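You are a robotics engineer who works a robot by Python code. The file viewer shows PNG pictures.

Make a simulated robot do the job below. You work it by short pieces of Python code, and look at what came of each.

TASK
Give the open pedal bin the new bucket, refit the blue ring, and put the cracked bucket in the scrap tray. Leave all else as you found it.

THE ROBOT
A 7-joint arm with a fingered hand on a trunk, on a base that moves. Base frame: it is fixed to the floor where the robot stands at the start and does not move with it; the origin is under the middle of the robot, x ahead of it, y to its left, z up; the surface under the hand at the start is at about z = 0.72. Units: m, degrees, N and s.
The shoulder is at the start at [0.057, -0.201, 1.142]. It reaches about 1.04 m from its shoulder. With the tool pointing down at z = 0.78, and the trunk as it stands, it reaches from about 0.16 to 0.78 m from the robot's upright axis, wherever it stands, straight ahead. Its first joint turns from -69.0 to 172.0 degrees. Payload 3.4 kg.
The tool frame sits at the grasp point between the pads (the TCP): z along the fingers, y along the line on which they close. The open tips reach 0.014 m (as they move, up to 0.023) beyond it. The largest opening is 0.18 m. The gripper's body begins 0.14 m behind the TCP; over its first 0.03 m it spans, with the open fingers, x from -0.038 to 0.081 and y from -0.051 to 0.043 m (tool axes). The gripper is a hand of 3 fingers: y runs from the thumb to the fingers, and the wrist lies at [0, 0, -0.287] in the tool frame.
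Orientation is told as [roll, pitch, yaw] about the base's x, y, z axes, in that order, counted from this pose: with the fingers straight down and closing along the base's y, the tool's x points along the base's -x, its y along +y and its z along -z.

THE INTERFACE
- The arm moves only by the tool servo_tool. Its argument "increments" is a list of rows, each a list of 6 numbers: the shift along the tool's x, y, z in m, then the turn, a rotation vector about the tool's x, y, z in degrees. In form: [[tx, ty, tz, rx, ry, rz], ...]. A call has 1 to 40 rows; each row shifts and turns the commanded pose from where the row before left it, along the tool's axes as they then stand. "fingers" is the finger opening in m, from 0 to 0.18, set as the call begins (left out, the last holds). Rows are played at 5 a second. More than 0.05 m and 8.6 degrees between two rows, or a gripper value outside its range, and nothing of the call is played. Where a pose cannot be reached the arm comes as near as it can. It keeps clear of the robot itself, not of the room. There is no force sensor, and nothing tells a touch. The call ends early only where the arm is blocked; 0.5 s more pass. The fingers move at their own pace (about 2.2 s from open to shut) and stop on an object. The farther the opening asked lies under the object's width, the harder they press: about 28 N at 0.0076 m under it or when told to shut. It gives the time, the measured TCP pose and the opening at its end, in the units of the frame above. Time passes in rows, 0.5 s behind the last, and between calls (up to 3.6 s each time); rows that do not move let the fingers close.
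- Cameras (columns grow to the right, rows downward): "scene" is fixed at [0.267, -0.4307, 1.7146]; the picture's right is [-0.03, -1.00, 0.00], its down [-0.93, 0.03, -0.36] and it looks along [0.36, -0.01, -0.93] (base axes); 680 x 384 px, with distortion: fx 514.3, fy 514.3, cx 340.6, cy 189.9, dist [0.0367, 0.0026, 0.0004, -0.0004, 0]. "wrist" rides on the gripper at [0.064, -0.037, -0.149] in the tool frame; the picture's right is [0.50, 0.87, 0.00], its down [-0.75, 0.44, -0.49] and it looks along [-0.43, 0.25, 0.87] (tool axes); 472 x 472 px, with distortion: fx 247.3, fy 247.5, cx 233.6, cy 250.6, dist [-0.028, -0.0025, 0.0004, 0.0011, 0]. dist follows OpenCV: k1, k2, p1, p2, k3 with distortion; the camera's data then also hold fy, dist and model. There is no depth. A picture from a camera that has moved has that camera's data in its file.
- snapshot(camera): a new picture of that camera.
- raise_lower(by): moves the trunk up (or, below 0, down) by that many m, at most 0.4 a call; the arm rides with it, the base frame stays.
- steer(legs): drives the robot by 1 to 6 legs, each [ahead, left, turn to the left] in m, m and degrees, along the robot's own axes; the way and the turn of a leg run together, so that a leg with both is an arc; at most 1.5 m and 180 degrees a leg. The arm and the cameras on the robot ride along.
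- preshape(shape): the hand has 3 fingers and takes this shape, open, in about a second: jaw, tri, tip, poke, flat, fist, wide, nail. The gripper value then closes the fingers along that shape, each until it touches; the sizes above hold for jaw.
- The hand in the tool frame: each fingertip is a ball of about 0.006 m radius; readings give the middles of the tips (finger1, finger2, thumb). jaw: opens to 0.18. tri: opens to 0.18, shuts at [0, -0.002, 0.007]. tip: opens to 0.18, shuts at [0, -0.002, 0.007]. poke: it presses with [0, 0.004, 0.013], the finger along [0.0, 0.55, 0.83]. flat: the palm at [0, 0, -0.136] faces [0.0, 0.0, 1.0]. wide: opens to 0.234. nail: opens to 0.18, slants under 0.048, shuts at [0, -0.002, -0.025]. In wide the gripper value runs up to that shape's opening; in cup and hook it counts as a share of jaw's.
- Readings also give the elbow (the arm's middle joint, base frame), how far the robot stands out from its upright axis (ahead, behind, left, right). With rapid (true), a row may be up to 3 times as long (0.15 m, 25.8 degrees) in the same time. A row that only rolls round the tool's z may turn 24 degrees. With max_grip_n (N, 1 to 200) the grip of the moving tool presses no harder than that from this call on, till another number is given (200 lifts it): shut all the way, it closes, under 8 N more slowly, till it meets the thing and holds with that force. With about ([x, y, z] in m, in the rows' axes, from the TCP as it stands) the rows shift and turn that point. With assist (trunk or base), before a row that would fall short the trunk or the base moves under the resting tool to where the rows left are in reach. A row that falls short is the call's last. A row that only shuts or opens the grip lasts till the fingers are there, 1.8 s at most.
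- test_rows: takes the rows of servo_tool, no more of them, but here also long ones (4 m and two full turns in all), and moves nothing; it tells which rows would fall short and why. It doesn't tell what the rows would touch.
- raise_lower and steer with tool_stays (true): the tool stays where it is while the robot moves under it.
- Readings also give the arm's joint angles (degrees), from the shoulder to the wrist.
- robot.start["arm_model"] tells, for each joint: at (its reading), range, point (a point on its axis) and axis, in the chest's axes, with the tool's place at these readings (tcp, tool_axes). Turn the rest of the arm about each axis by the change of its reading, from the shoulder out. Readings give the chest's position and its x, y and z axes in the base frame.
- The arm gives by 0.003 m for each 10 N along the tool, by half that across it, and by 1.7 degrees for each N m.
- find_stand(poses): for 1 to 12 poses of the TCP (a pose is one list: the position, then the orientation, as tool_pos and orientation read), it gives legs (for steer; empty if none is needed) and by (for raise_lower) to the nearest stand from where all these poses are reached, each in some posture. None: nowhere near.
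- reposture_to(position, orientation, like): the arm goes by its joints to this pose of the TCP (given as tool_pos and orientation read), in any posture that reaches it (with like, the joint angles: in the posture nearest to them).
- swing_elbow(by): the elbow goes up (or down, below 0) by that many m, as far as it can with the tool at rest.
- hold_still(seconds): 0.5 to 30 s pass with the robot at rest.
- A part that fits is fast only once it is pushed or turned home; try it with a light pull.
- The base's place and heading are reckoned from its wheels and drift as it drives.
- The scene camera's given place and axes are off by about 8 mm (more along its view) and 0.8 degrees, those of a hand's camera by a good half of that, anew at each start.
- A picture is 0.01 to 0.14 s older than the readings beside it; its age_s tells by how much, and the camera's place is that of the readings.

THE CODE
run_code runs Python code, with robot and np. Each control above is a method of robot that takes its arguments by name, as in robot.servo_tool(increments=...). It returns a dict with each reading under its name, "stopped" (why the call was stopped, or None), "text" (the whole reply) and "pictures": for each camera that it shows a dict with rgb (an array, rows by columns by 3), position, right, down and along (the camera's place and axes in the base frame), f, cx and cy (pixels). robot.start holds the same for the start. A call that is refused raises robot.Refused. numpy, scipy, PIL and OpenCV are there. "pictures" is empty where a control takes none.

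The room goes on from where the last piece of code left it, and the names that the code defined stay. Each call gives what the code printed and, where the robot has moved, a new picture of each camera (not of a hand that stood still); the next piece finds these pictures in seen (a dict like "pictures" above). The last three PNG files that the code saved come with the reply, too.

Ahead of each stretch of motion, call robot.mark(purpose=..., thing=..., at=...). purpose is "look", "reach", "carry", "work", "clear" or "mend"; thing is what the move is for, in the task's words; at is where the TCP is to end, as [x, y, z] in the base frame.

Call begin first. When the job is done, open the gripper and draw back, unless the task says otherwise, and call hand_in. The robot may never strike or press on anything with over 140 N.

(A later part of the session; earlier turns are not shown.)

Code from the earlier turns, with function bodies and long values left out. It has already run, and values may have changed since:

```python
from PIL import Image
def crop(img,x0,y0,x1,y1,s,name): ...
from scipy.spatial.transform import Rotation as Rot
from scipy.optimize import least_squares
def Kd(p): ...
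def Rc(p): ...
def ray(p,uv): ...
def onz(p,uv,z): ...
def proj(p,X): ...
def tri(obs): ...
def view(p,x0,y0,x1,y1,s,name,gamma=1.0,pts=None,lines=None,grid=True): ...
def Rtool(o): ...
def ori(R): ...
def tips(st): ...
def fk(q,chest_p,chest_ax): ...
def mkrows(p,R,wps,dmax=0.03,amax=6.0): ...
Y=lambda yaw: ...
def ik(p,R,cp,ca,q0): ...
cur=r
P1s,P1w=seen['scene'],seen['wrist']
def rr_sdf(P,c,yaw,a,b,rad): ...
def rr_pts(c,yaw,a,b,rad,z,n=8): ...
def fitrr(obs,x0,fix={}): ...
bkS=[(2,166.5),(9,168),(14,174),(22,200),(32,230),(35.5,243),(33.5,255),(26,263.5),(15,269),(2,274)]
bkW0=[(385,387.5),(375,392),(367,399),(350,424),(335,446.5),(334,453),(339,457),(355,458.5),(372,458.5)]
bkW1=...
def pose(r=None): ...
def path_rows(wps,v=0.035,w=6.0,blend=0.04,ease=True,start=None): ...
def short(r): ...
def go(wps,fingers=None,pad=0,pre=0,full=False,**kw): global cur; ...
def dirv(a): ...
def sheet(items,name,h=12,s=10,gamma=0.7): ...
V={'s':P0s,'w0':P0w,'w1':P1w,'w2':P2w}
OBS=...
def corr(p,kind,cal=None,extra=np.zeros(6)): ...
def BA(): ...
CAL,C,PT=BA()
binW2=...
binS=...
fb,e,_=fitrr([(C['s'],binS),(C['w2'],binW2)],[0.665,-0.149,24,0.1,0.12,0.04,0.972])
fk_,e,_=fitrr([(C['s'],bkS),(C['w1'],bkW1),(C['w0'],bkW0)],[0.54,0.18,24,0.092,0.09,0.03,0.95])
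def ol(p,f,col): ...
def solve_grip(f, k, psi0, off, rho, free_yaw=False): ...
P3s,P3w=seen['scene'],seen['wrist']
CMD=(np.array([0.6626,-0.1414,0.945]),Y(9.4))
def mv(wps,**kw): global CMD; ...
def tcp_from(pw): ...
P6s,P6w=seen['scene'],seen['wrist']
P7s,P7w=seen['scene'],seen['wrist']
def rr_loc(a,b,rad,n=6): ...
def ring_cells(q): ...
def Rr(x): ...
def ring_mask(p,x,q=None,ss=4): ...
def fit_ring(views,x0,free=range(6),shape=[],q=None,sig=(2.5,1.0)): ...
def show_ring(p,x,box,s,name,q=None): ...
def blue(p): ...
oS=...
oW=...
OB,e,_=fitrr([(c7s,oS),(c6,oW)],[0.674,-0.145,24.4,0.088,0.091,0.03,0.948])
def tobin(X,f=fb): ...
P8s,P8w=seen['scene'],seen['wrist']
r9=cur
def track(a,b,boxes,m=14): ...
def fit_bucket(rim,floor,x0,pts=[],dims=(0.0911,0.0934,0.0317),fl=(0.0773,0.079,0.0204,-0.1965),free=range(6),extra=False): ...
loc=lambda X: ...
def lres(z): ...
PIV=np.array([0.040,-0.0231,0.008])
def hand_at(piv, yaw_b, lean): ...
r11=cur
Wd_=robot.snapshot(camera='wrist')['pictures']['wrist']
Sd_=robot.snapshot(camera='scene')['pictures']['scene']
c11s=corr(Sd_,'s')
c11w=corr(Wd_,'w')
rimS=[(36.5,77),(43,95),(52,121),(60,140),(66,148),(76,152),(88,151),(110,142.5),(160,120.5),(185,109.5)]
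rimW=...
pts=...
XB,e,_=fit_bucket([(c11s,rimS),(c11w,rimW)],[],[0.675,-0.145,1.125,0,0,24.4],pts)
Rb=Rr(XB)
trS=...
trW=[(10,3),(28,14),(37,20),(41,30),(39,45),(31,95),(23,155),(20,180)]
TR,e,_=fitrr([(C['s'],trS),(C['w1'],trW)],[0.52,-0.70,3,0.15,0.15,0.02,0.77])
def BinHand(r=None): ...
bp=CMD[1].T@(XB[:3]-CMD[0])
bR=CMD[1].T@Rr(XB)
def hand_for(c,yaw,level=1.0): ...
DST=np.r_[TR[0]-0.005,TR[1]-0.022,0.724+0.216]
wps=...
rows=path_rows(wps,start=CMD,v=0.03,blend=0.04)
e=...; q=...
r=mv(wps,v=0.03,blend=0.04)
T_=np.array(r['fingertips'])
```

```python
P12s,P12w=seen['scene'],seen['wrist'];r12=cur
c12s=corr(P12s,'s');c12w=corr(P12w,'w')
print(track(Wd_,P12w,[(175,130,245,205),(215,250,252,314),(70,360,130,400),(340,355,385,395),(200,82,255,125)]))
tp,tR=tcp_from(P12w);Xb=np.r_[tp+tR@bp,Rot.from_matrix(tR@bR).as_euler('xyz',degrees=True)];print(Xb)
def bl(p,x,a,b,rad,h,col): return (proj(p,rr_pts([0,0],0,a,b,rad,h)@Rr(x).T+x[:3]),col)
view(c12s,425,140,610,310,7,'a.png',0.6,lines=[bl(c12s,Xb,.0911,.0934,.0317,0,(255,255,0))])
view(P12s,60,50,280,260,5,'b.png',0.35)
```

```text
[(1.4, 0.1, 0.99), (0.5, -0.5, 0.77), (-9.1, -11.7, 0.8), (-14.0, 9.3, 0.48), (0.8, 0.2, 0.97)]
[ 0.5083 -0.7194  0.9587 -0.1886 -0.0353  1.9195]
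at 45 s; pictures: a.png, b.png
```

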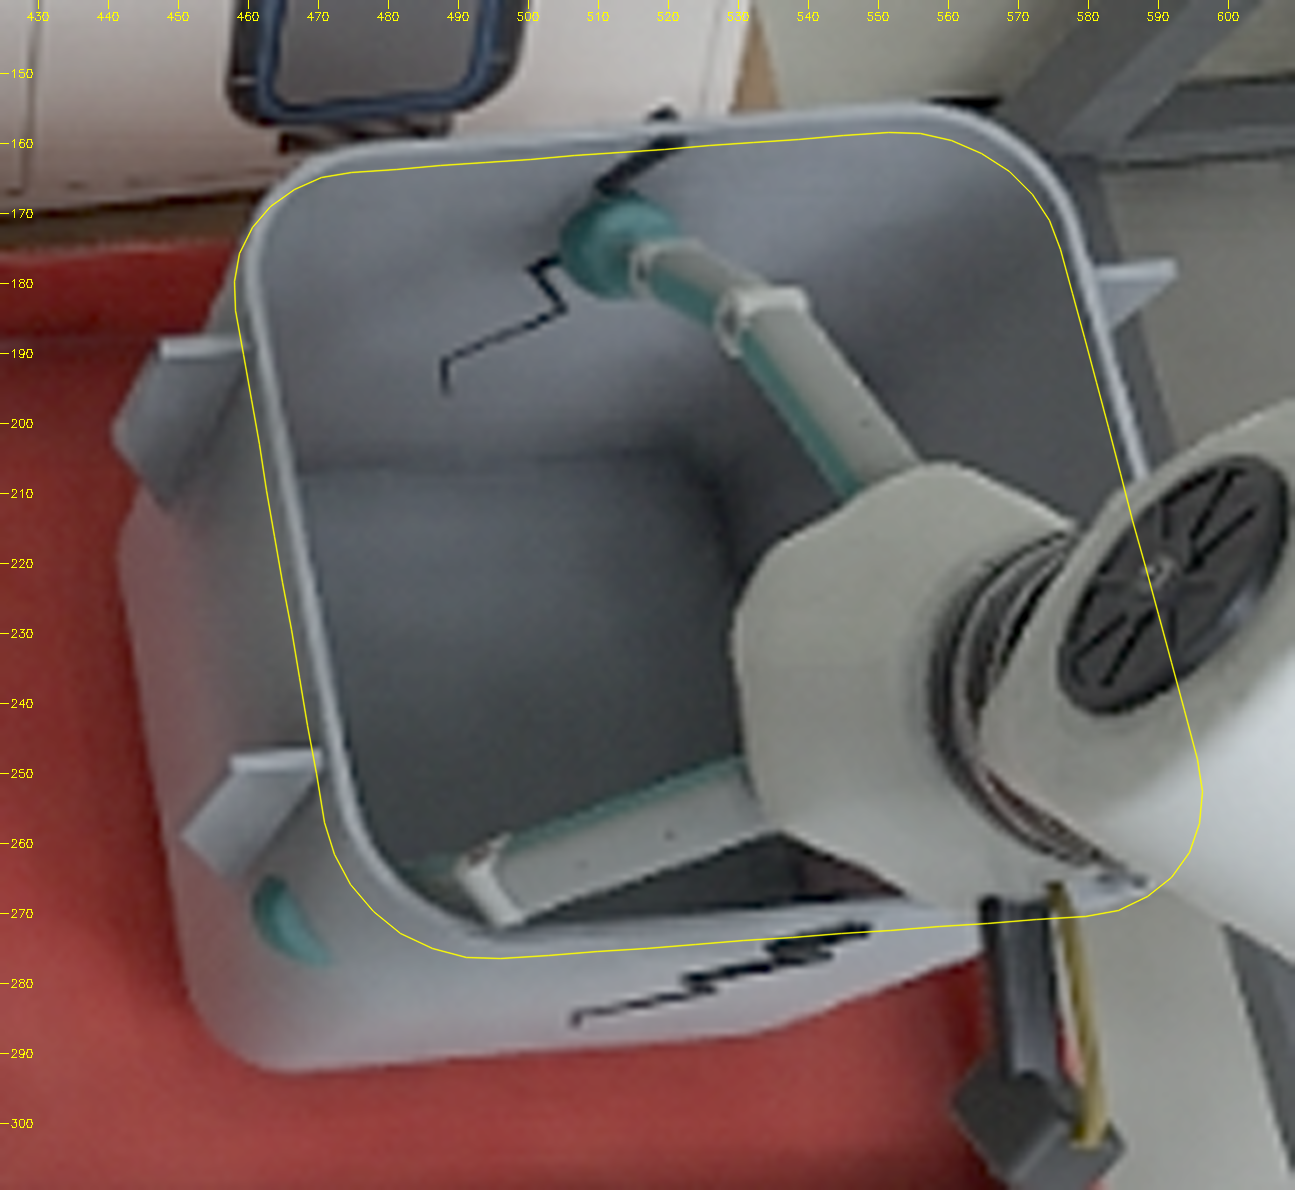

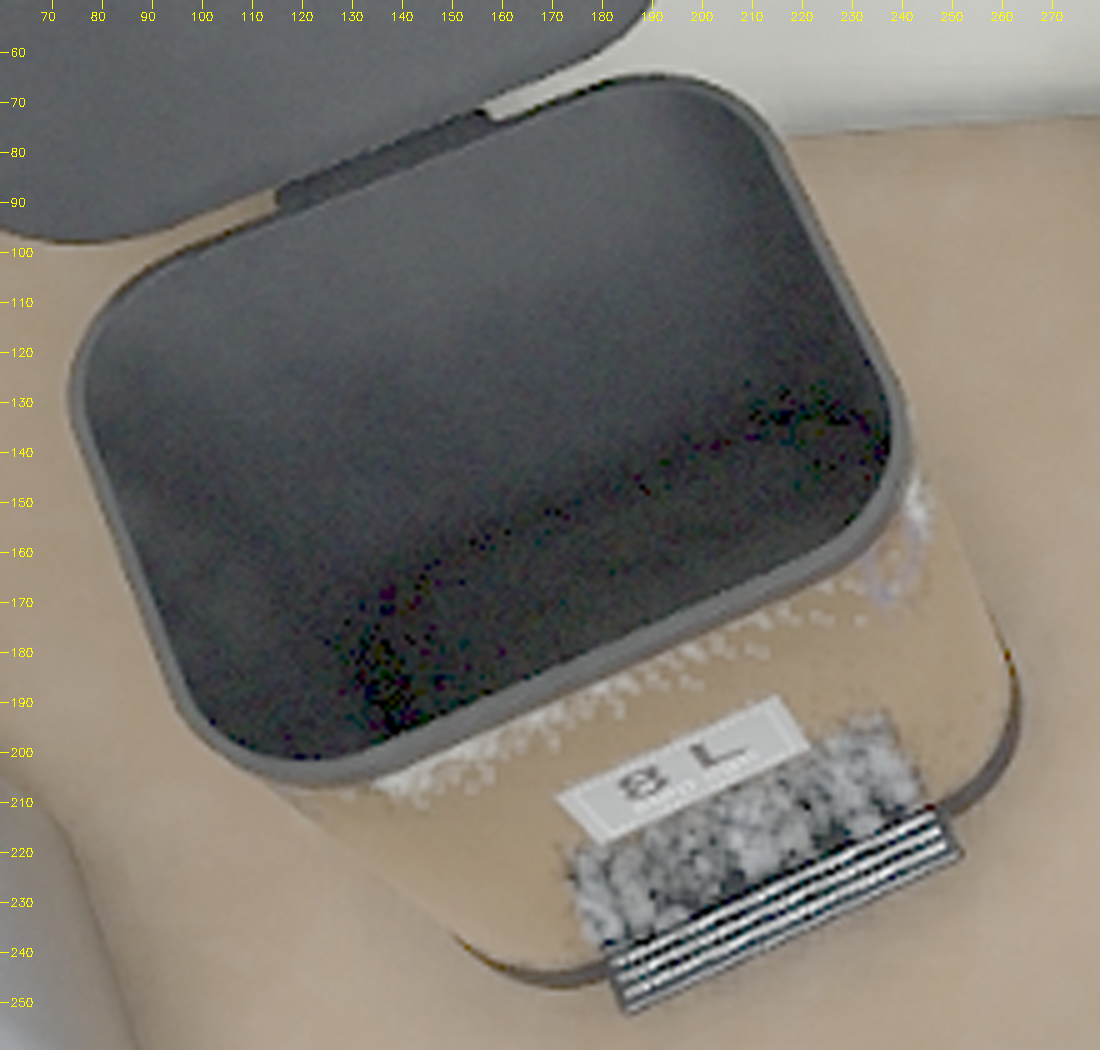

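```python
rimS=[(460.5,180),(463,200),(468,225),(473,252),(477,262),(485,269.5),(497,272.5),(530,270),(463,169),(470,163),(480,161),(510,158.7),(550,155.5),(562,156.5),(572,162.5),(577.5,172),(582,186),(587,206)]
X12,e,_=fit_bucket([(c12s,rimS)],[],Xb,free=[0,1,2,5]);print(X12,e)
footS=[(442,222),(445.5,245),(449,268),(452,282),(457,289.5),(466,292.7),(500,290),(532,287.5)]
def fr(z):
    H,dk=z;return rr_sdf(np.array([(onz(c12s,uv,X12[2]-H)) for uv in footS]),X12[:2],X12[5],0.0926-dk,0.0949-dk,0.033-dk)*1000
s=least_squares(fr,[0.21,0.012],x_scale=.001);print(s.x,s.fun.round(1))
for H in (0.195,0.205,0.215,0.225):
    s=least_squares(lambda z:fr([H,z[0]]),[0.012],x_scale=.001);print(H,s.x,s.fun.round(1))
```

```text
[ 0.5143 -0.7241  0.9569 -0.1886 -0.0353  2.0112] 0.25
[0.2086 0.009 ] [ 0.3  0.5  0.8 -0.5 -0.5  0.1 -0.2 -0.4]
0.195 [0.0061] [ 0.4  0.7  1.  -0.   0.4 -0.4 -0.9 -1.2]
0.205 [0.0082] [ 0.3  0.6  0.9 -0.4 -0.3 -0.1 -0.4 -0.6]
0.215 [0.0103] [ 0.2  0.4  0.7 -0.7 -1.   0.4  0.1 -0.1]
0.225 [0.0123] [ 0.   0.2  0.5 -1.  -1.8  0.7  0.5  0.9]
at 45 s; pictures: none, as the robot has not moved
```

```python
tg=CMD[0]-[0,0,0.026]
robot.mark(purpose="carry",thing="cracked bucket",at=tg.tolist())
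r=mv([(tg,CMD[1])],v=0.009)
We=robot.snapshot(camera='wrist')['pictures']['wrist']
print(track(P12w,We,[(175,130,245,205),(215,250,252,314),(200,82,255,125),(140,70,170,100),(290,68,320,100)]))
```

```text
5 rows
{'t': 46.7, 'tool_pos': [0.4862, -0.7223, 0.8707], 'orientation': [9.9, -13.9, -30.2], 'width': 0.1777, 'joint angles': [57.4, 82.5, -81.3, 54.4, -66.7, 54.3, 82.4], 'stopped': None}
tips [[0.0815, 0.0479, 0.0079], [-0.0819, 0.0473, 0.007], [0.0, -0.0914, 0.0095]] chest [0.0054, -0.0097, 1.3058]
[(0.1, 0.1, 1.0), (-0.0, -0.0, 1.0), (0.0, 0.0, 1.0), (-2.8, 1.9, 0.99), (3.2, 1.9, 0.99)]
at 47 s; pictures: scene, wrist
```

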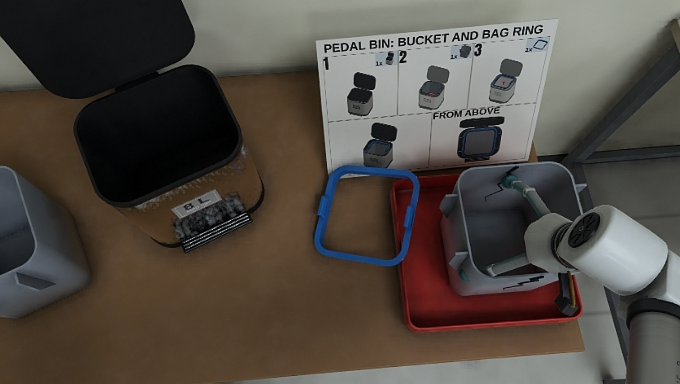

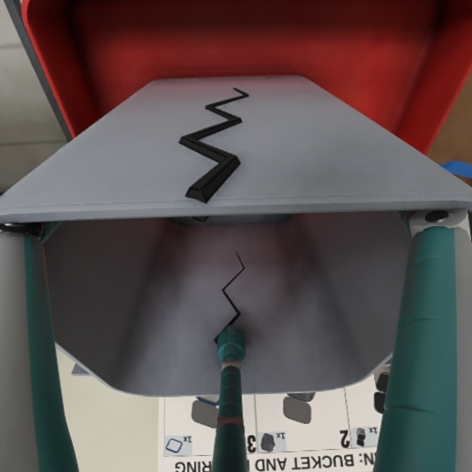

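```python
print(tcp_from(We)[0],CMD[0])
Se=seen['scene']
tg=CMD[0]-[0,0,0.007]
robot.mark(purpose="carry",thing="cracked bucket",at=tg.tolist())
r=mv([(tg,CMD[1])],v=0.004)
Wf=robot.snapshot(camera='wrist')['pictures']['wrist'];Sf=robot.snapshot(camera='scene')['pictures']['scene']
print(track(We,Wf,[(175,130,245,205),(215,250,252,314),(200,82,255,125)]),tcp_from(Wf)[0],CMD[0])
print(track(Se,Sf,[(436,190,465,215),(444,248,470,268),(560,160,590,190),(482,180,503,203),(520,215,560,265)],m=6))
```

```text
[ 0.4869 -0.7196  0.8704] [ 0.4867 -0.7193  0.8692]
2 rows
{'t': 47.4, 'tool_pos': [0.4863, -0.722, 0.8702], 'orientation': [9.5, -13.8, -30.0], 'width': 0.1776, 'joint angles': [57.4, 81.9, -81.3, 53.5, -66.9, 54.7, 82.2], 'stopped': None}
tips [[0.0805, 0.0473, 0.008], [-0.0819, 0.0473, 0.007], [0.0, -0.0914, 0.0095]] chest [0.004, -0.0076, 1.3072]
[(0.0, 0.1, 1.0), (-0.0, 0.5, 0.98), (0.1, 0.3, 0.99)] [ 0.4878 -0.7207  0.8696] [ 0.4867 -0.7193  0.8622]
[(-0.6, -0.1, 0.97), (-0.7, -0.2, 0.98), (-0.5, 0.1, 0.97), (-0.3, -0.0, 0.98), (-1.2, -0.8, 0.99)]
at 47 s; pictures: scene, wrist
```

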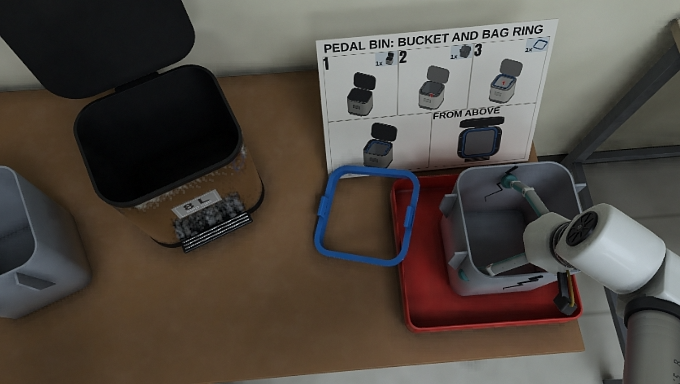

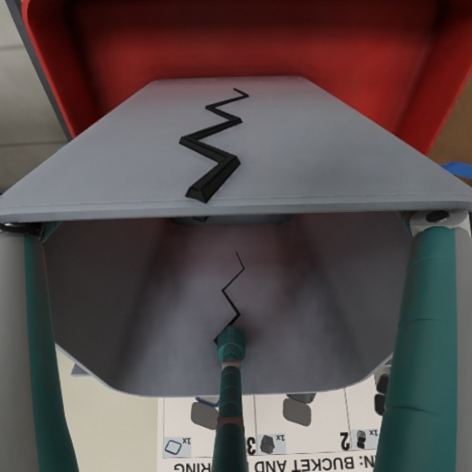

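```python
import inspect
def BA(prior=np.zeros(12),psig=None):
    names=list(OBS);wv=[k for k in V if k[0]=='w']
    X0=np.array([tri([(V[k],uv) for k,uv in OBS[n].items()])[0] for n in names])
    def cams(x):
        C={'s':corr(V['s'],'s',x[:12])}
        for i,k in enumerate(wv): C[k]=corr(V[k],'w',x[:12],x[12+6*i:18+6*i])
        return C
    nb=12+6*len(wv)
    sig=np.r_[psig,[.0007,.0007,.0007,.12,.12,.12]*len(wv)];mu=np.r_[prior,np.zeros(nb-12)]
    def res(x):
        C=cams(x);X=x[nb:].reshape(-1,3);out=[(x[:nb]-mu)/sig]
        for n,Xi in zip(names,X):
            for k,uv in OBS[n].items(): out.append((proj(C[k],Xi)[0]-uv)/0.5)
        # the cracked bucket, fixed in the hand, seen over the tray by the scene camera
        out.append((proj(C['s'],TIE[0])-TIE[1]).ravel()/1.0)
        return np.concatenate(out)
    s=least_squares(res,np.r_[mu,X0.ravel()],loss='soft_l1',f_scale=2,x_scale=np.r_[sig,np.ones(X0.size)*.003])
    C=cams(s.x);X=s.x[nb:].reshape(-1,3)
    print('rms',np.sqrt(np.mean(s.fun[nb:]**2))*0.5,'tie',s.fun[-TIE[1].size:].round(1));print(s.x[:nb].reshape(-1,6));return s.x[:12],C,dict(zip(names,X))
# hand features in the scene camera: the rim's centre from the grip geometry
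tp,tR=tcp_from(P12w);Rb12=tR@bR
cen=tp+tR@bp+Rb12@[0,0.0027,0]
TIE=(np.array([cen]),proj(c12s,X12[:3]))
V['w3']=P3w
for k,uv in dict(c1=(197.5,317.5),c2=(181.8,297),c3=(207,285),c4=(196,267),c5=(217.5,258)).items(): OBS[k]['w3']=uv
CALold=CAL.copy()
pr=np.zeros(12);pr[6]=0.0025
CAL,C,PT=BA(pr,np.array([.005,.005,.008,.5,.5,.5,.0004,.003,.004,.3,.3,.3]))
fb,e,_=fitrr([(C['s'],binS),(C['w2'],binW2)],fb);print('bin inner',fb,e)
NB,e,_=fitrr([(C['s'],bkS),(C['w1'],bkW1),(C['w0'],bkW0)],[0.54,0.18,24,0.092,0.09,0.03,0.95]);print('new bucket',NB,e)
OB,e,_=fitrr([(corr(P7s,'s'),oS),(corr(P6w,'w'),oW)],OB);print('old rim',OB,e)
print((tips(r9)-np.r_[OB[:2],OB[6]])@Rr([0,0,0,0,0,OB[2]]),PT['sign'],PT['tc'])
LEAN=16.8
def grip_pose(c,yaw_b,du=0,dz=0):
    return hand_at(np.array(c)+dirv(yaw_b)*(-0.062+du)+[0,0,-0.088+dz],yaw_b,LEAN)
pv=CMD[0]+CMD[1]@PIV
up1=(CMD[0]+[0.003,0,0.008],CMD[1])
wps=[(up1[0]+[0.003,0,0.15],CMD[1]),hand_at([0.44,-0.25,1.07],55,LEAN),grip_pose(np.r_[NB[:2],0.93],NB[2]+90,0.008,0.14)]
rows=path_rows(wps,start=up1,v=0.04,w=7,blend=0.05);print(len(rows))
print(robot.test_rows(increments=(path_rows([up1],start=CMD)+rows)[:40])['text'])
q=np.array(cur['joint angles'])
for w in wps+[grip_pose(np.r_[NB[:2],0.93],NB[2]+90),grip_pose(np.r_[NB[:2],1.21],NB[2]+90)]:
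    q,e=ik(w[0],w[1],cur['chest position'],cur['chest axes'],q);print(w[0],q.round(0),round(e,3),fk(q,cur['chest position'],cur['chest axes'])[2][3],fk(q,cur['chest position'],cur['chest axes'])[2][5])
```

```text
rms 0.18080448199741148 tie [-0.5  0.6]
[[-0.002   0.003   0.0013 -0.052  -0.2098  1.1513]
 [ 0.0026  0.0001  0.003   0.3318  0.0848  0.2463]
 [ 0.0001  0.0002  0.0004 -0.0042 -0.023   0.0323]
 [-0.0004 -0.0002 -0.0001  0.0271 -0.043  -0.0139]
 [ 0.0003  0.     -0.0002  0.0088  0.0652  0.0263]
 [ 0.0002 -0.0001  0.      0.015   0.0158 -0.0078]]
bin inner [ 0.672  -0.1412 24.4559  0.0984  0.1178  0.0495  0.969 ] 0.9979389226581813
new bucket [ 0.1215 -0.0126 21.6051  0.5261  0.0835 -0.0426  0.9358] 18.47647645905803
old rim [ 0.6715 -0.1437 24.0762  0.0908  0.0932  0.0316  0.9464] 0.5234124785159397
[[-0.0618  0.0784 -0.0915]
 [ 0.0771 -0.0007 -0.0927]
 [-0.0599 -0.0806 -0.0928]] [ 0.6729 -0.4116  0.7224] [0.9147 0.3447 0.7272]
29
would fall short: row 26, 27, 28, 29 (row 26: joint 4 at its end (1 is at the shoulder); short by 0.027 m and 4.0 degrees; the last pose is in reach with the trunk moved by -0.35 m; with assist the robot looks for a place from which the rows are in reach)
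fingertips at the last pose, as now bent (base frame): [[0.066, -0.093, 0.981], [0.091, 0.062, 1.023], [0.214, -0.034, 0.98]]
[ 0.4927 -0.7193  1.0202] [ 72.  85. -73.  56. -80.  74.  88.] 0.0 [ 0.0832 -0.5841  1.2955] [ 0.4094 -0.7289  1.2949]
[ 0.464  -0.2157  1.091 ] [ 82.  68. -71. 113. -86.  85. 109.] 0.0 [ 0.1903 -0.5496  1.292 ] [ 0.4164 -0.2836  1.366 ]
[ 0.1259 -0.0239  1.003 ] [  97.   32. -105.  144.  -90.   63.  117.] 3.925 [ 0.3609 -0.3821  1.3388] [ 0.2006 -0.07    1.2743]
[ 0.1289 -0.0313  0.863 ] [  69.   41. -108.  144. -124.   69.  115.] 0.188 [ 0.3054 -0.432   1.1829] [ 0.1616 -0.1076  1.1371]
[ 0.1289 -0.0313  1.143 ] [ 69.  12. -44. 144. -71. 115. 137.] 2.282 [ 0.3826 -0.2643  1.1885] [ 0.1821 -0.0894  1.4269]
at 47 s; pictures: scene, wrist
```

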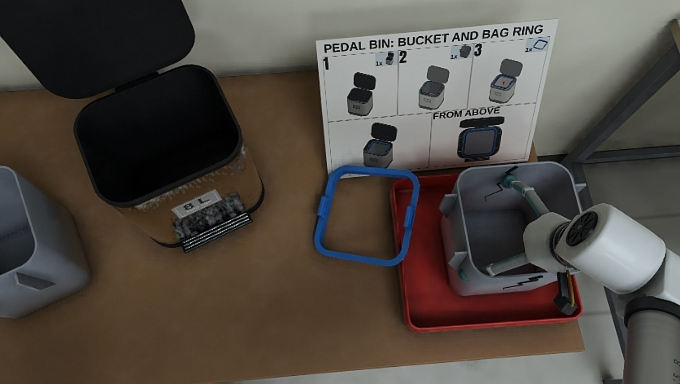

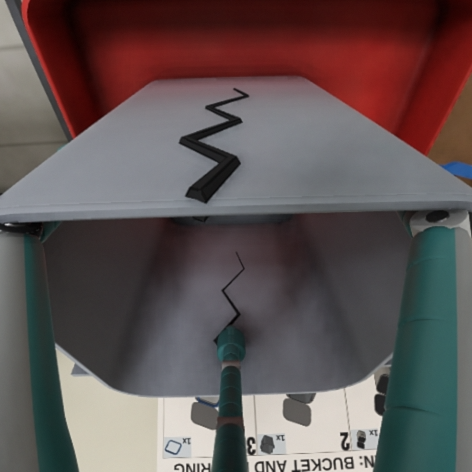

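```python
NB,e,_=fitrr([(C['s'],bkS),(C['w1'],bkW1),(C['w0'],bkW0)],fk_);print('new bucket',NB,e)
print(fitrr([(C['s'],bkS),(C['w1'],bkW1),(C['w0'],bkW0)],fk_,fix=dict(z=0.93))[:2])
wps=[(up1[0]+[0.003,0,0.15],CMD[1]),hand_at([0.44,-0.25,1.07],55,LEAN),grip_pose(np.r_[NB[:2],0.932],NB[2]+90,0.008,0.14)]
rows=path_rows(wps,start=up1,v=0.04,w=7,blend=0.05);print(len(rows))
print(robot.test_rows(increments=(path_rows([up1],start=CMD)+rows)[:40])['text'])
q=np.array(cur['joint angles'])
for w in wps+[grip_pose(np.r_[NB[:2],0.932],NB[2]+90),grip_pose(np.r_[NB[:2],1.21],NB[2]+90)]:
    q,e=ik(w[0],w[1],cur['chest position'],cur['chest axes'],q);print(w[0],q.round(0),round(e,3),fk(q,cur['chest position'],cur['chest axes'])[2][3],fk(q,cur['chest position'],cur['chest axes'])[2][5])
```

```text
new bucket [ 0.5263  0.1484 24.6289  0.0912  0.0882  0.0293  0.9351] 0.6081684892101715
(array([ 0.53  ,  0.1547, 24.9379,  0.0938,  0.0893,  0.0319,  0.93  ]), np.float64(2.2202202972540026))
28
every row is in reach
fingertips at the last pose, as now bent (base frame): [[0.474, 0.065, 0.984], [0.491, 0.222, 1.025], [0.619, 0.132, 0.983]]
[ 0.4927 -0.7193  1.0202] [ 72.  85. -73.  56. -80.  74.  88.] 0.0 [ 0.0832 -0.5841  1.2955] [ 0.4094 -0.7289  1.2949]
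[ 0.464  -0.2157  1.091 ] [ 82.  68. -71. 113. -86.  85. 109.] 0.0 [ 0.1903 -0.5496  1.292 ] [ 0.4164 -0.2836  1.366 ]
[0.5314 0.1374 1.005 ] [ 80.  12. -80.  70. -88.  85.  62.] 0.0 [ 0.3983 -0.2511  1.2451] [0.566 0.062 1.28 ]
[0.5347 0.1301 0.865 ] [ 70.  11. -84.  64. -93.  75.  55.] 0.0 [ 0.3814 -0.2463  1.1775] [0.5693 0.0547 1.14  ]
[0.5347 0.1301 1.143 ] [ 91.  11. -75.  67. -81.  95.  64.] 0.0 [ 0.4038 -0.2455  1.3186] [0.5693 0.0547 1.418 ]
at 47 s; pictures: scene, wrist
```

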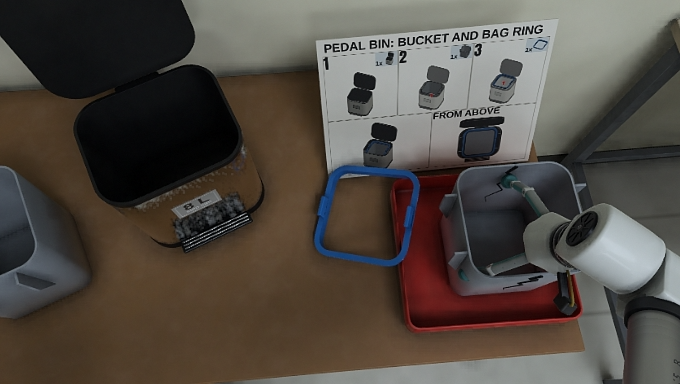

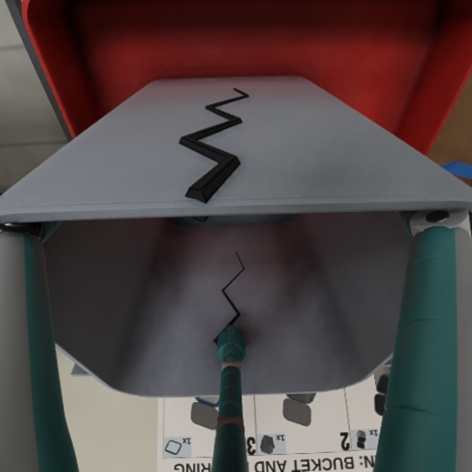

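```python
robot.mark(purpose="clear",thing="cracked bucket",at=up1[0].tolist())
r=mv([up1],fingers=0.12,pad=1,v=0.01)
wps=[(up1[0]+[0.003,0,0.155],CMD[1]),hand_at([0.44,-0.25,1.07],55,LEAN),grip_pose(np.r_[NB[:2],0.932],NB[2]+90,0.008,0.16)]
if r['width']<0.14:
    robot.mark(purpose="reach",thing="new bucket",at=wps[-1][0].tolist())
    r=mv(wps,v=0.04,w=7,blend=0.05)
```

```text
2 rows
{'t': 48.4, 'tool_pos': [0.4884, -0.7198, 0.8698], 'orientation': [10.1, -13.9, -30.2], 'width': 0.1333, 'joint angles': [57.3, 82.1, -81.1, 53.9, -66.7, 54.5, 82.3], 'stopped': None}
tips [[0.0615, 0.0366, 0.007], [-0.0624, 0.0364, 0.0071], [-0.0001, -0.0723, 0.0086]] chest [0.0045, -0.0088, 1.3051]
28 rows
{'t': 54.7, 'tool_pos': [0.5302, 0.1365, 1.0245], 'orientation': [8.7, -14.5, 83.4], 'width': 0.1215, 'joint angles': [82.8, 12.6, -80.2, 72.0, -86.0, 85.9, 63.9], 'stopped': None}
tips [[0.0567, 0.0337, 0.0079], [-0.0568, 0.0337, 0.0082], [-0.0002, -0.0666, 0.0078]] chest [0.008, -0.0025, 1.3051]
at 55 s; pictures: scene, wrist
```

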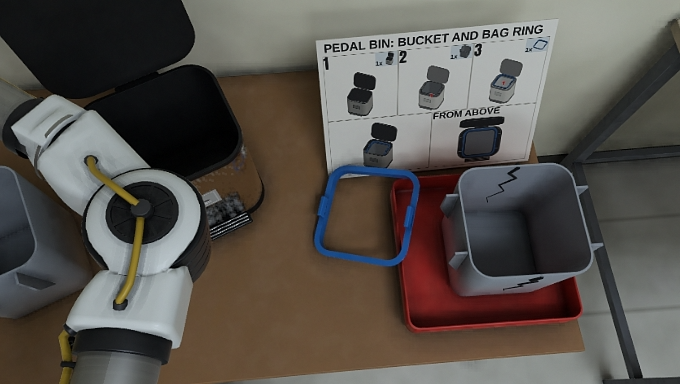

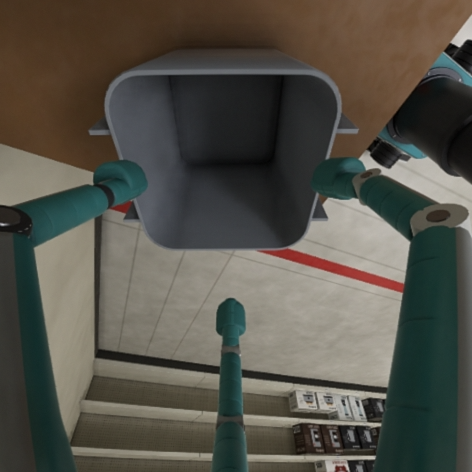

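```python
P13s,P13w=seen['scene'],seen['wrist'];r13=cur
c13w=corr(P13w,'w');c13s=corr(P13s,'s')
view(c13w,80,35,370,265,5,'a.png',0.6,lines=[ol(c13w,NB,(255,255,0))])
view(c13s,430,150,615,305,7,'b.png',0.6)
print(tcp_from(P13w)[0],CMD[0])
```

```text
[0.5298 0.1375 1.0232] [0.5314 0.1374 1.025 ]
at 55 s; pictures: a.png, b.png
```

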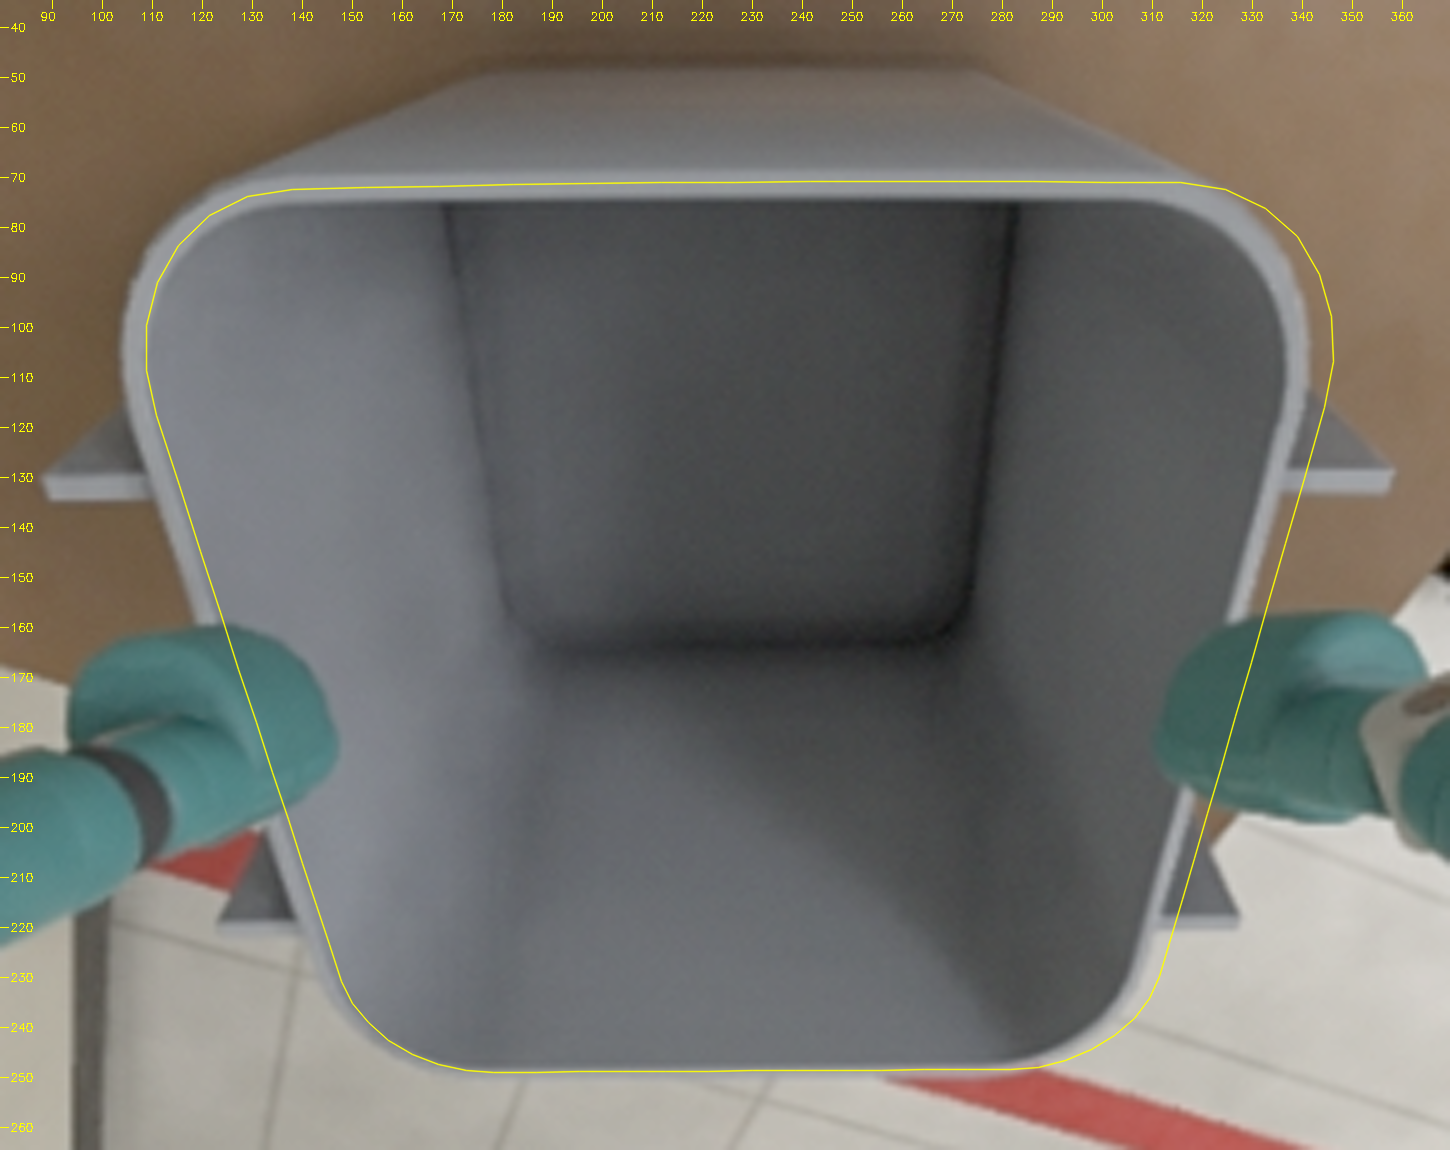

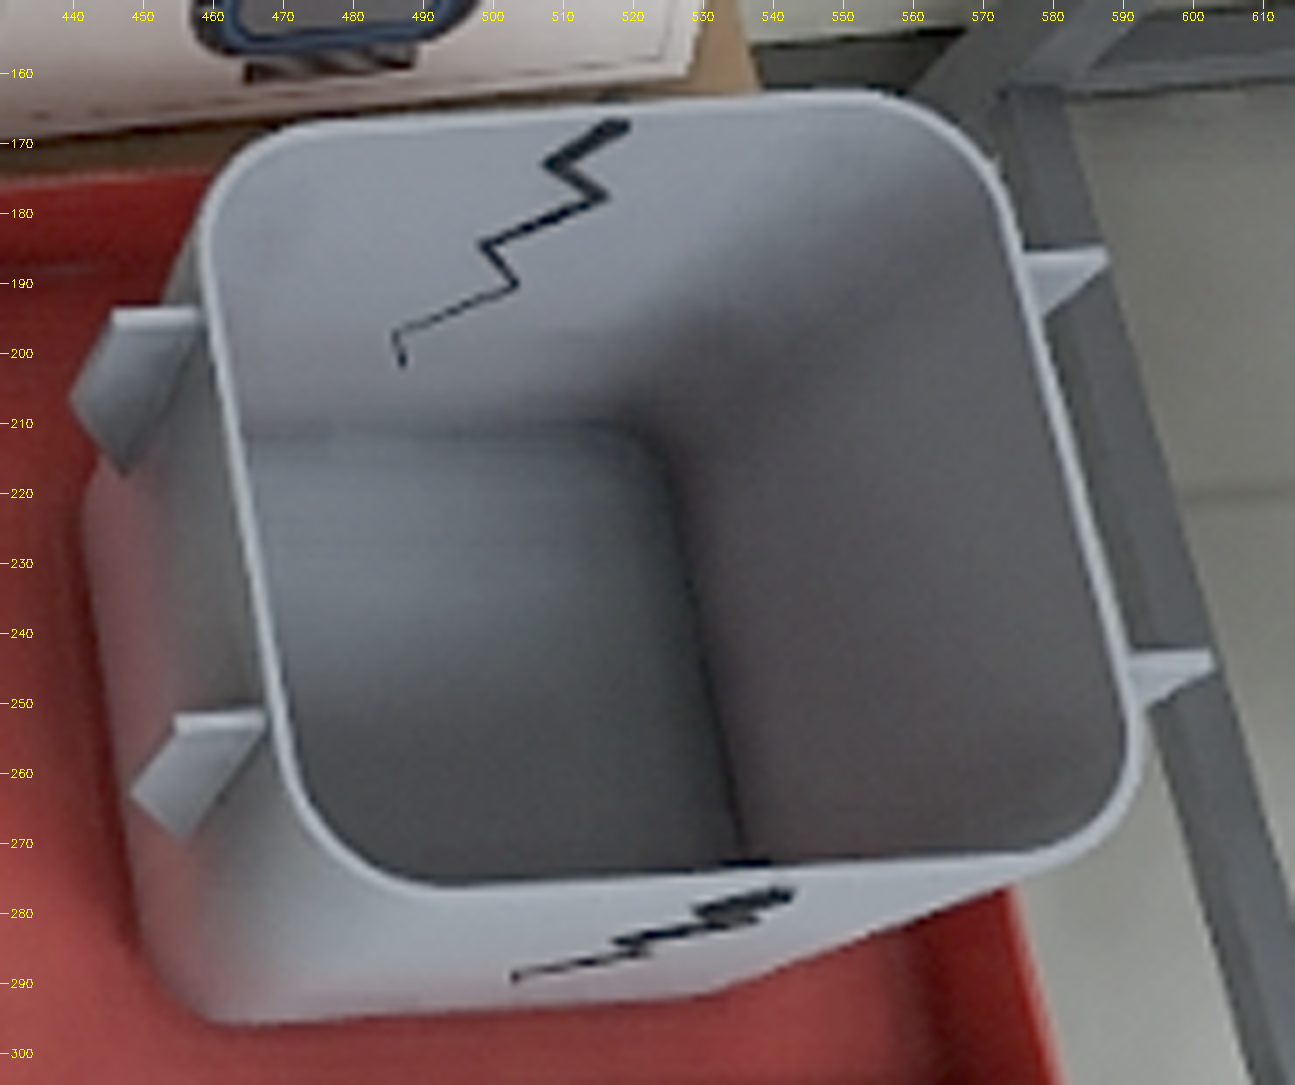

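```python
V['w4']=P13w
OBS['nfNR']=dict(s=(18,283.7),w1=(355.3,283),w4=(358,130.5))
OBS['nfFR']=dict(w0=(349.8,461),w1=(318.7,370.5),w4=(88.5,132.3))
OBS['nfFL']=dict(w1=(362,372),w4=(123,220))
CAL,C,PT=BA(pr,np.array([.005,.005,.008,.5,.5,.5,.0004,.003,.004,.3,.3,.3]))
print({k:PT[k] for k in ['nfNR','nfFR','nfFL','sign','tc','c1']})
bkW4=[(140,72),(200,71.7),(260,71.5),(305,71.5),(320,74.5),(332,84),(338.5,99),(338.5,115),(334,135),(328.5,155),(316,198),(308,226),(302,238),(290,246.5),(275,249),(230,249),(175,249),(160,246),(148,236),(140,217),(134,201),(121,157),(112,130),(106.5,108),(108,93),(115,81),(126,74.5)]
allv=[(C['s'],bkS),(C['w1'],bkW1),(C['w0'],bkW0),(C['w4'],bkW4)]
NB,e,_=fitrr(allv,NB);print('all views',NB,e)
OB,e,_=fitrr([(corr(P7s,'s'),oS),(corr(P6w,'w'),oW)],OB);print('old rim',OB,e)
print('close view, old size',fitrr(allv[3:],NB,fix=dict(a=OB[4],b=OB[3]))[:2])
fb,e,_=fitrr([(C['s'],binS),(C['w2'],binW2)],fb);print('bin inner',fb,e)
print((tips(r9)-np.r_[OB[:2],OB[6]])@Rr([0,0,0,0,0,OB[2]]))
trayS=[(459,184),(461,205),(465,230),(469.5,255),(473,265),(481,273),(492,276.5),(530,274.5),(575,272),(586,268),(591.5,258),(590.5,247),(584,222),(576,190),(572,176),(565,167),(554,163),(520,165),(478,168),(467,171),(461,177)]
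c13s=corr(P13s,'s')
for z in (0.9335,0.94): print('old in tray',fitrr([(c13s,trayS)],[0.512,-0.72,2,0.09,0.093,0.03,z],fix=dict(z=z))[:2])
```

```text
rms 0.17774183544049063 tie [-0.2  0.6]
[[-0.0025  0.0017  0.001  -0.1003 -0.2023  1.2501]
 [ 0.0026  0.0009  0.004   0.3111  0.0743  0.3059]
 [ 0.0002  0.0002  0.0005  0.0212 -0.0098  0.0216]
 [-0.0003 -0.0003 -0.0002  0.0257 -0.0202 -0.0309]
 [ 0.0001  0.0001 -0.0002 -0.0062  0.0389  0.0258]
 [ 0.     -0.     -0.      0.0071 -0.0059 -0.005 ]
 [ 0.0002  0.     -0.     -0.0033  0.0092  0.0324]]
{'nfNR': array([0.4445, 0.063 , 0.9271]), 'nfFR': array([0.6508, 0.156 , 0.9291]), 'nfFL': array([0.6128, 0.2442, 0.9267]), 'sign': array([ 0.674 , -0.4112,  0.7212]), 'tc': array([0.9178, 0.3471, 0.7255]), 'c1': array([ 0.7512, -0.1058,  0.9243])}
all views [ 0.5285  0.1523 24.2477  0.0914  0.0893  0.0303  0.9329] 0.8285496038815109
old rim [ 0.6731 -0.1428 24.0247  0.091   0.0935  0.0316  0.9452] 0.48809630601916315
close view, old size (array([ 0.5273,  0.1553, 24.0905,  0.0935,  0.091 ,  0.0319,  0.9283]), np.float64(0.4366840705204088))
bin inner [ 0.6734 -0.1405 24.3833  0.0985  0.1179  0.0496  0.9683] 1.0248187729805436
[[-0.0638  0.0781 -0.0903]
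 [ 0.0753 -0.0009 -0.0915]
 [-0.0617 -0.0808 -0.0916]]
old in tray (array([ 0.5074, -0.7192,  1.0259,  0.0902,  0.093 ,  0.0329,  0.9335]), np.float64(0.5495690769246021))
old in tray (array([ 0.5054, -0.7168,  1.026 ,  0.0895,  0.0922,  0.0326,  0.94  ]), np.float64(0.54492576428725))
at 55 s; pictures: none, as the robot has not moved
```

```python
def reloc(X): return Rr([0,0,0,0,0,24.3]).T@(X-np.array([0.6735,-0.1415,OB[6]]))
c11w=corr(Wd_,'w');c11s=corr(Sd_,'s')
rimS=[(36.5,77),(43,95),(52,121),(60,140),(66,148),(76,152),(88,151),(110,142.5),(160,120.5),(185,109.5)]
pts=[(c11w,(243.5,268),reloc(PT['c5'])),(c11w,(222,290),reloc(PT['c4'])),(c11w,(238.5,314),reloc(PT['c3'])),(c11w,(214,340.5),reloc(PT['c2']))]
DIM=(0.091,0.0935,0.0316)
tp,tR=tcp_from(Wd_)
for rim,pp in [([(c11w,rimW)],[]),([(c11w,rimW)],pts),([(c11s,rimS),(c11w,rimW)],pts)]:
    X_,e,_=fit_bucket(rim,[],XB,pp,dims=DIM);Rb=Rr(X_)
    zt=Rb.T@tR[:,2];print(X_,e,'pivot',(tp+tR@PIV-X_[:3])@Rb,'lean',np.degrees(np.arctan2(zt[0],-zt[2])).round(1))
```

```text
[ 0.6742 -0.1395  1.1248 -1.3344 -1.6592 24.8193] 0.19 pivot [-0.066  -0.0004 -0.0841] lean 15.9
[ 0.6734 -0.14    1.1253 -1.2608 -1.1916 24.8358] 0.63 pivot [-0.0644 -0.0005 -0.0851] lean 16.4
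[ 0.6733 -0.1397  1.1253 -1.3187 -1.2167 24.7112] 0.68 pivot [-0.0645 -0.0008 -0.0851] lean 16.4
at 55 s; pictures: none, as the robot has not moved
```

```python
LEAN=16.5
def grip_pose(c,yaw_b,du=0,dz=0):
    return hand_at(np.array(c)+dirv(yaw_b)*(-0.0635+du)+[0,0,-0.087+dz],yaw_b,LEAN)
NC=np.array([0.5275,0.1548,0.929])+[0.001,0,0.001];NY=114.15
g1=grip_pose(NC,NY,0.008,0.12);g2=grip_pose(NC,NY,0.008,0.012);g3=grip_pose(NC,NY,0.004,0);g4=grip_pose(NC,NY)
robot.mark(purpose="reach",thing="new bucket",at=g4[0].tolist())
r=mv([g1,g2,g3],v=0.028,blend=0.02)
Wg=robot.snapshot(camera='wrist')['pictures']['wrist']
cg=corr(Wg,'w');Xn=np.array([0.5275,0.1548,0.929,0,0,NY])
view(cg,0,40,472,420,3,'a.png',0.55,lines=[bl(cg,Xn,*DIM,0,(255,255,0))])
print(tcp_from(Wg)[0],CMD[0])
```

```text
8 rows
{'t': 56.7, 'tool_pos': [0.5351, 0.1376, 0.8642], 'orientation': [8.8, -14.1, 83.0], 'width': 0.1215, 'joint angles': [71.3, 10.6, -85.8, 64.5, -92.8, 74.6, 57.3], 'stopped': None}
tips [[0.0567, 0.0337, 0.0079], [-0.0568, 0.0337, 0.0082], [-0.0002, -0.0666, 0.0078]] chest [0.008, -0.0028, 1.3051]
[0.5352 0.1397 0.8634] [0.5356 0.1388 0.8638]
at 57 s; pictures: scene, wrist, a.png
```

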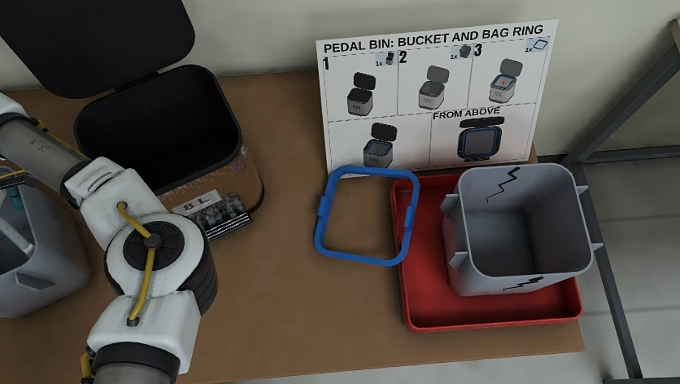

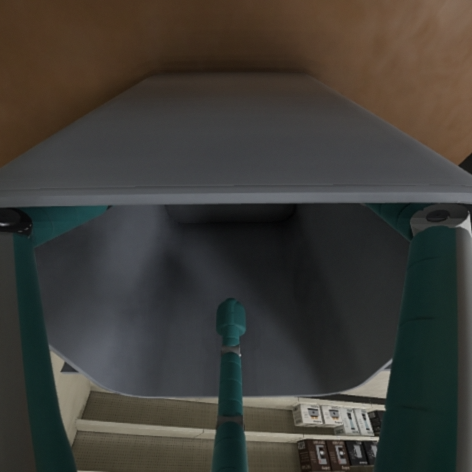

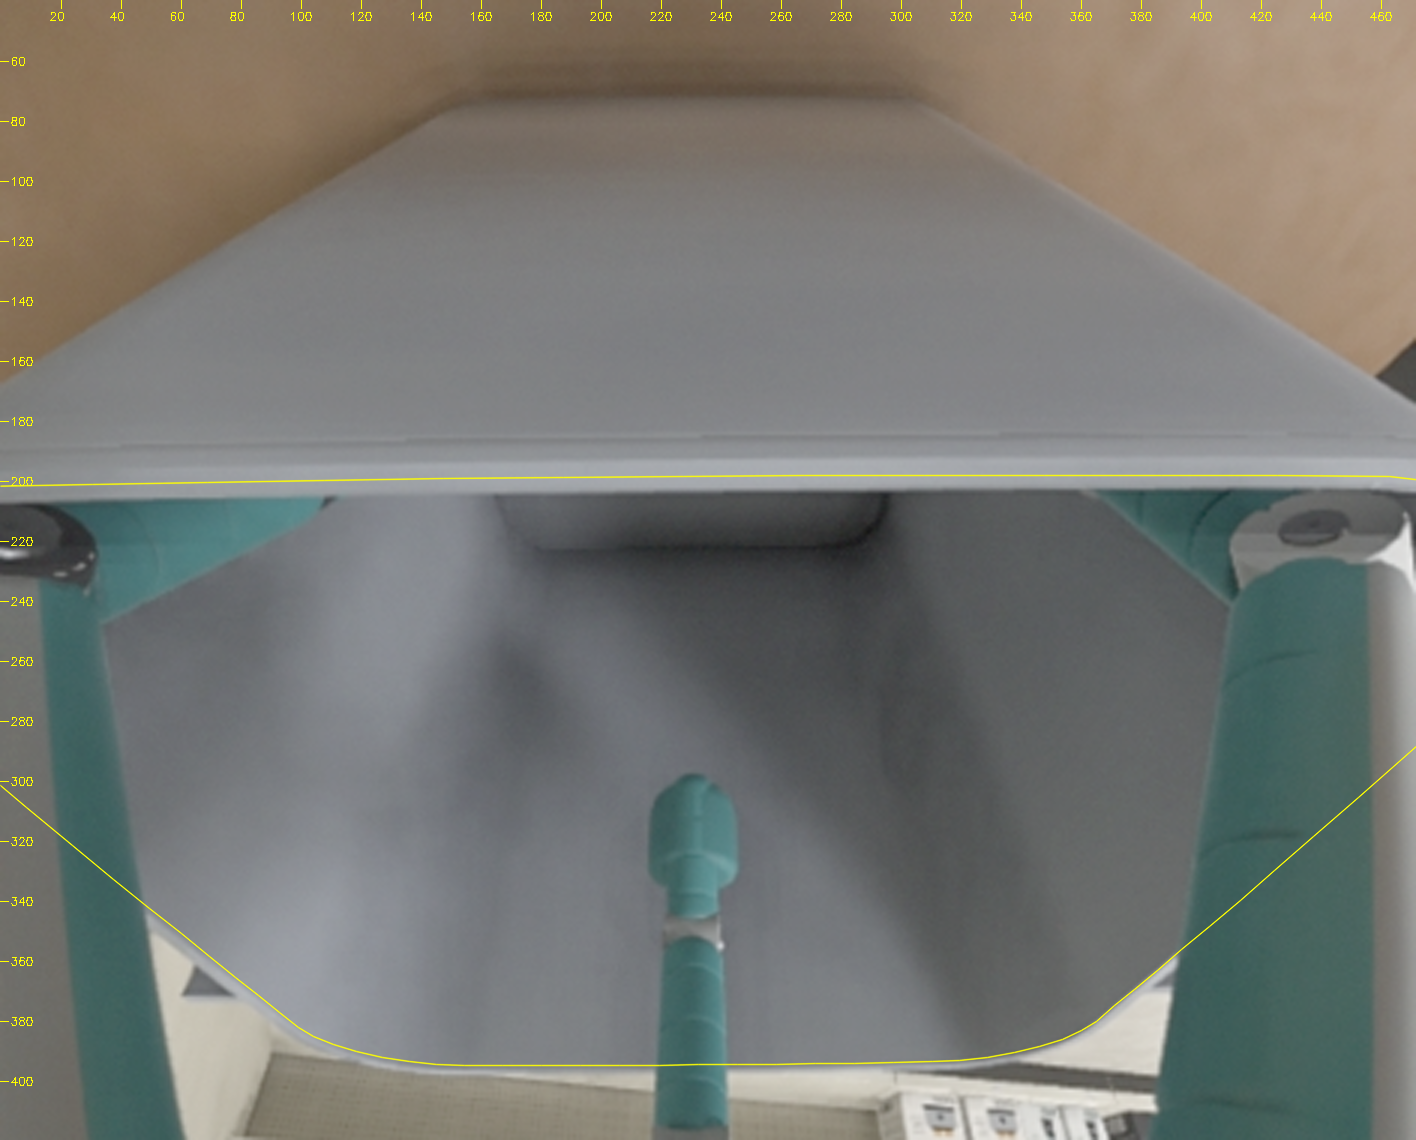

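```python
r=mv([g4],fingers=0.18,pad=4)
T_=np.array(r['fingertips']);print(np.hypot(T_[:,0],T_[:,1]))
Wh=robot.snapshot(camera='wrist')['pictures']['wrist']
if np.hypot(T_[:,0],T_[:,1])[[0,2]].sum()<0.189:
    g5=grip_pose(NC,NY,0,0.022)
    robot.mark(purpose="carry",thing="new bucket",at=g5[0].tolist())
    r=mv([g5],v=0.008)
    T_=np.array(r['fingertips']);print(np.hypot(T_[:,0],T_[:,1]))
Wi=robot.snapshot(camera='wrist')['pictures']['wrist']
Image.fromarray(np.hstack([((x['rgb']/255.)**0.55*255).astype(np.uint8) for x in (Wd_,Wh,Wi)])).save('a.png')
```

```text
5 rows
{'t': 58.4, 'tool_pos': [0.5368, 0.1346, 0.8645], 'orientation': [8.5, -13.9, 83.1], 'width': 0.1799, 'joint angles': [71.5, 10.8, -85.8, 64.4, -92.8, 74.7, 57.1], 'stopped': None}
tips [[0.0801, 0.0438, 0.0088], [-0.0839, 0.0482, 0.007], [0.0001, -0.0931, 0.0086]] chest [0.0078, -0.0022, 1.3052]
[0.0913 0.0968 0.0931]
5 rows
{'t': 60.1, 'tool_pos': [0.5368, 0.1346, 0.8843], 'orientation': [8.6, -14.0, 83.1], 'width': 0.1798, 'joint angles': [72.9, 11.4, -85.2, 66.1, -92.0, 76.1, 58.3], 'stopped': None}
tips [[0.0801, 0.0438, 0.0088], [-0.0839, 0.0482, 0.007], [-0.0005, -0.0939, 0.0081]] chest [0.0087, -0.0026, 1.3051]
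[0.0913 0.0968 0.0939]
at 60 s; pictures: scene, wrist, a.png
```

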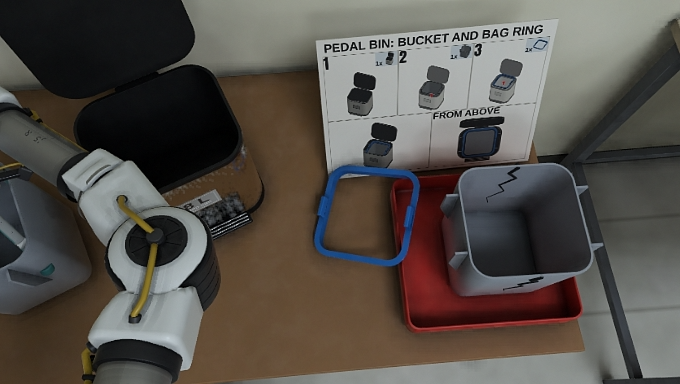

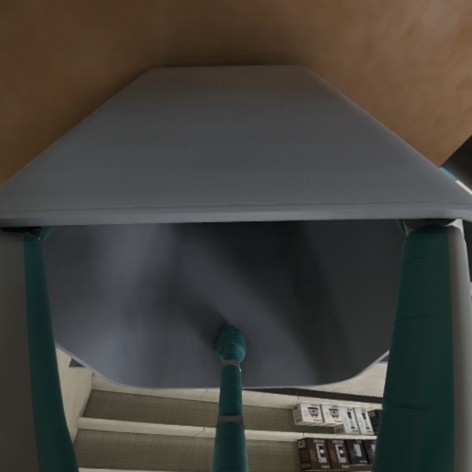

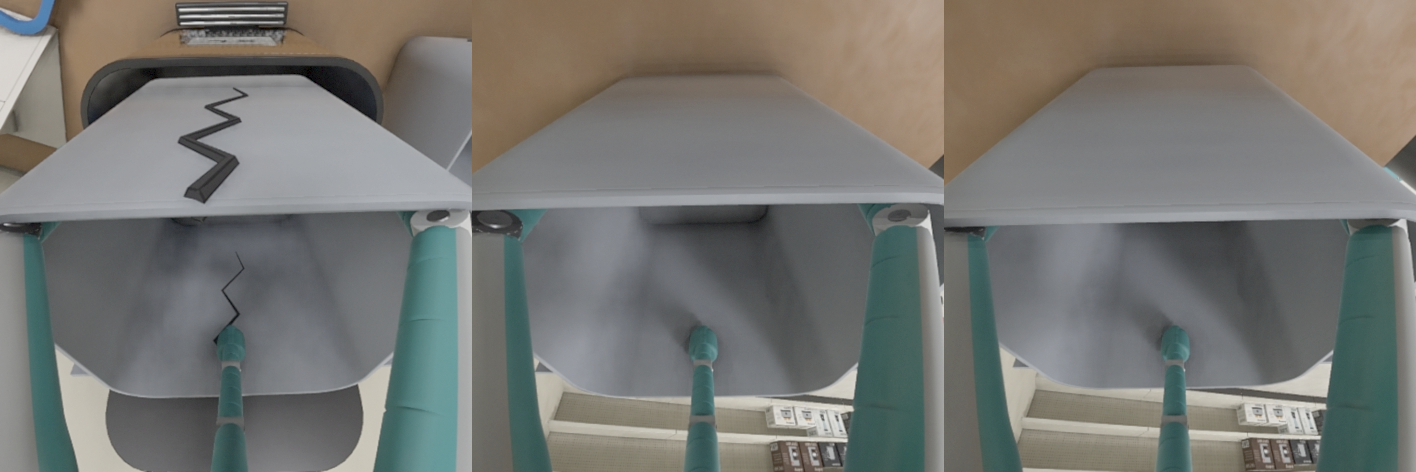

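```python
h=robot.hold_still(seconds=1.5);cur=h
Wj=robot.snapshot(camera='wrist')['pictures']['wrist'];Sj=robot.snapshot(camera='scene')['pictures']['scene']
print(track(Wi,Wj,[(130,58,175,90),(285,56,330,90),(62,345,130,392),(330,345,388,392)]))
view(Wj,0,40,472,420,3,'a.png',0.55)
view(Sj,0,150,120,330,6,'b.png',0.6)
```

```text
[(2.8, 1.0, 0.98), (1.6, 1.2, 0.99), (1.4, 0.2, 0.99), (0.8, 1.5, 0.99)]
at 62 s; pictures: scene, wrist, a.png, b.png
```

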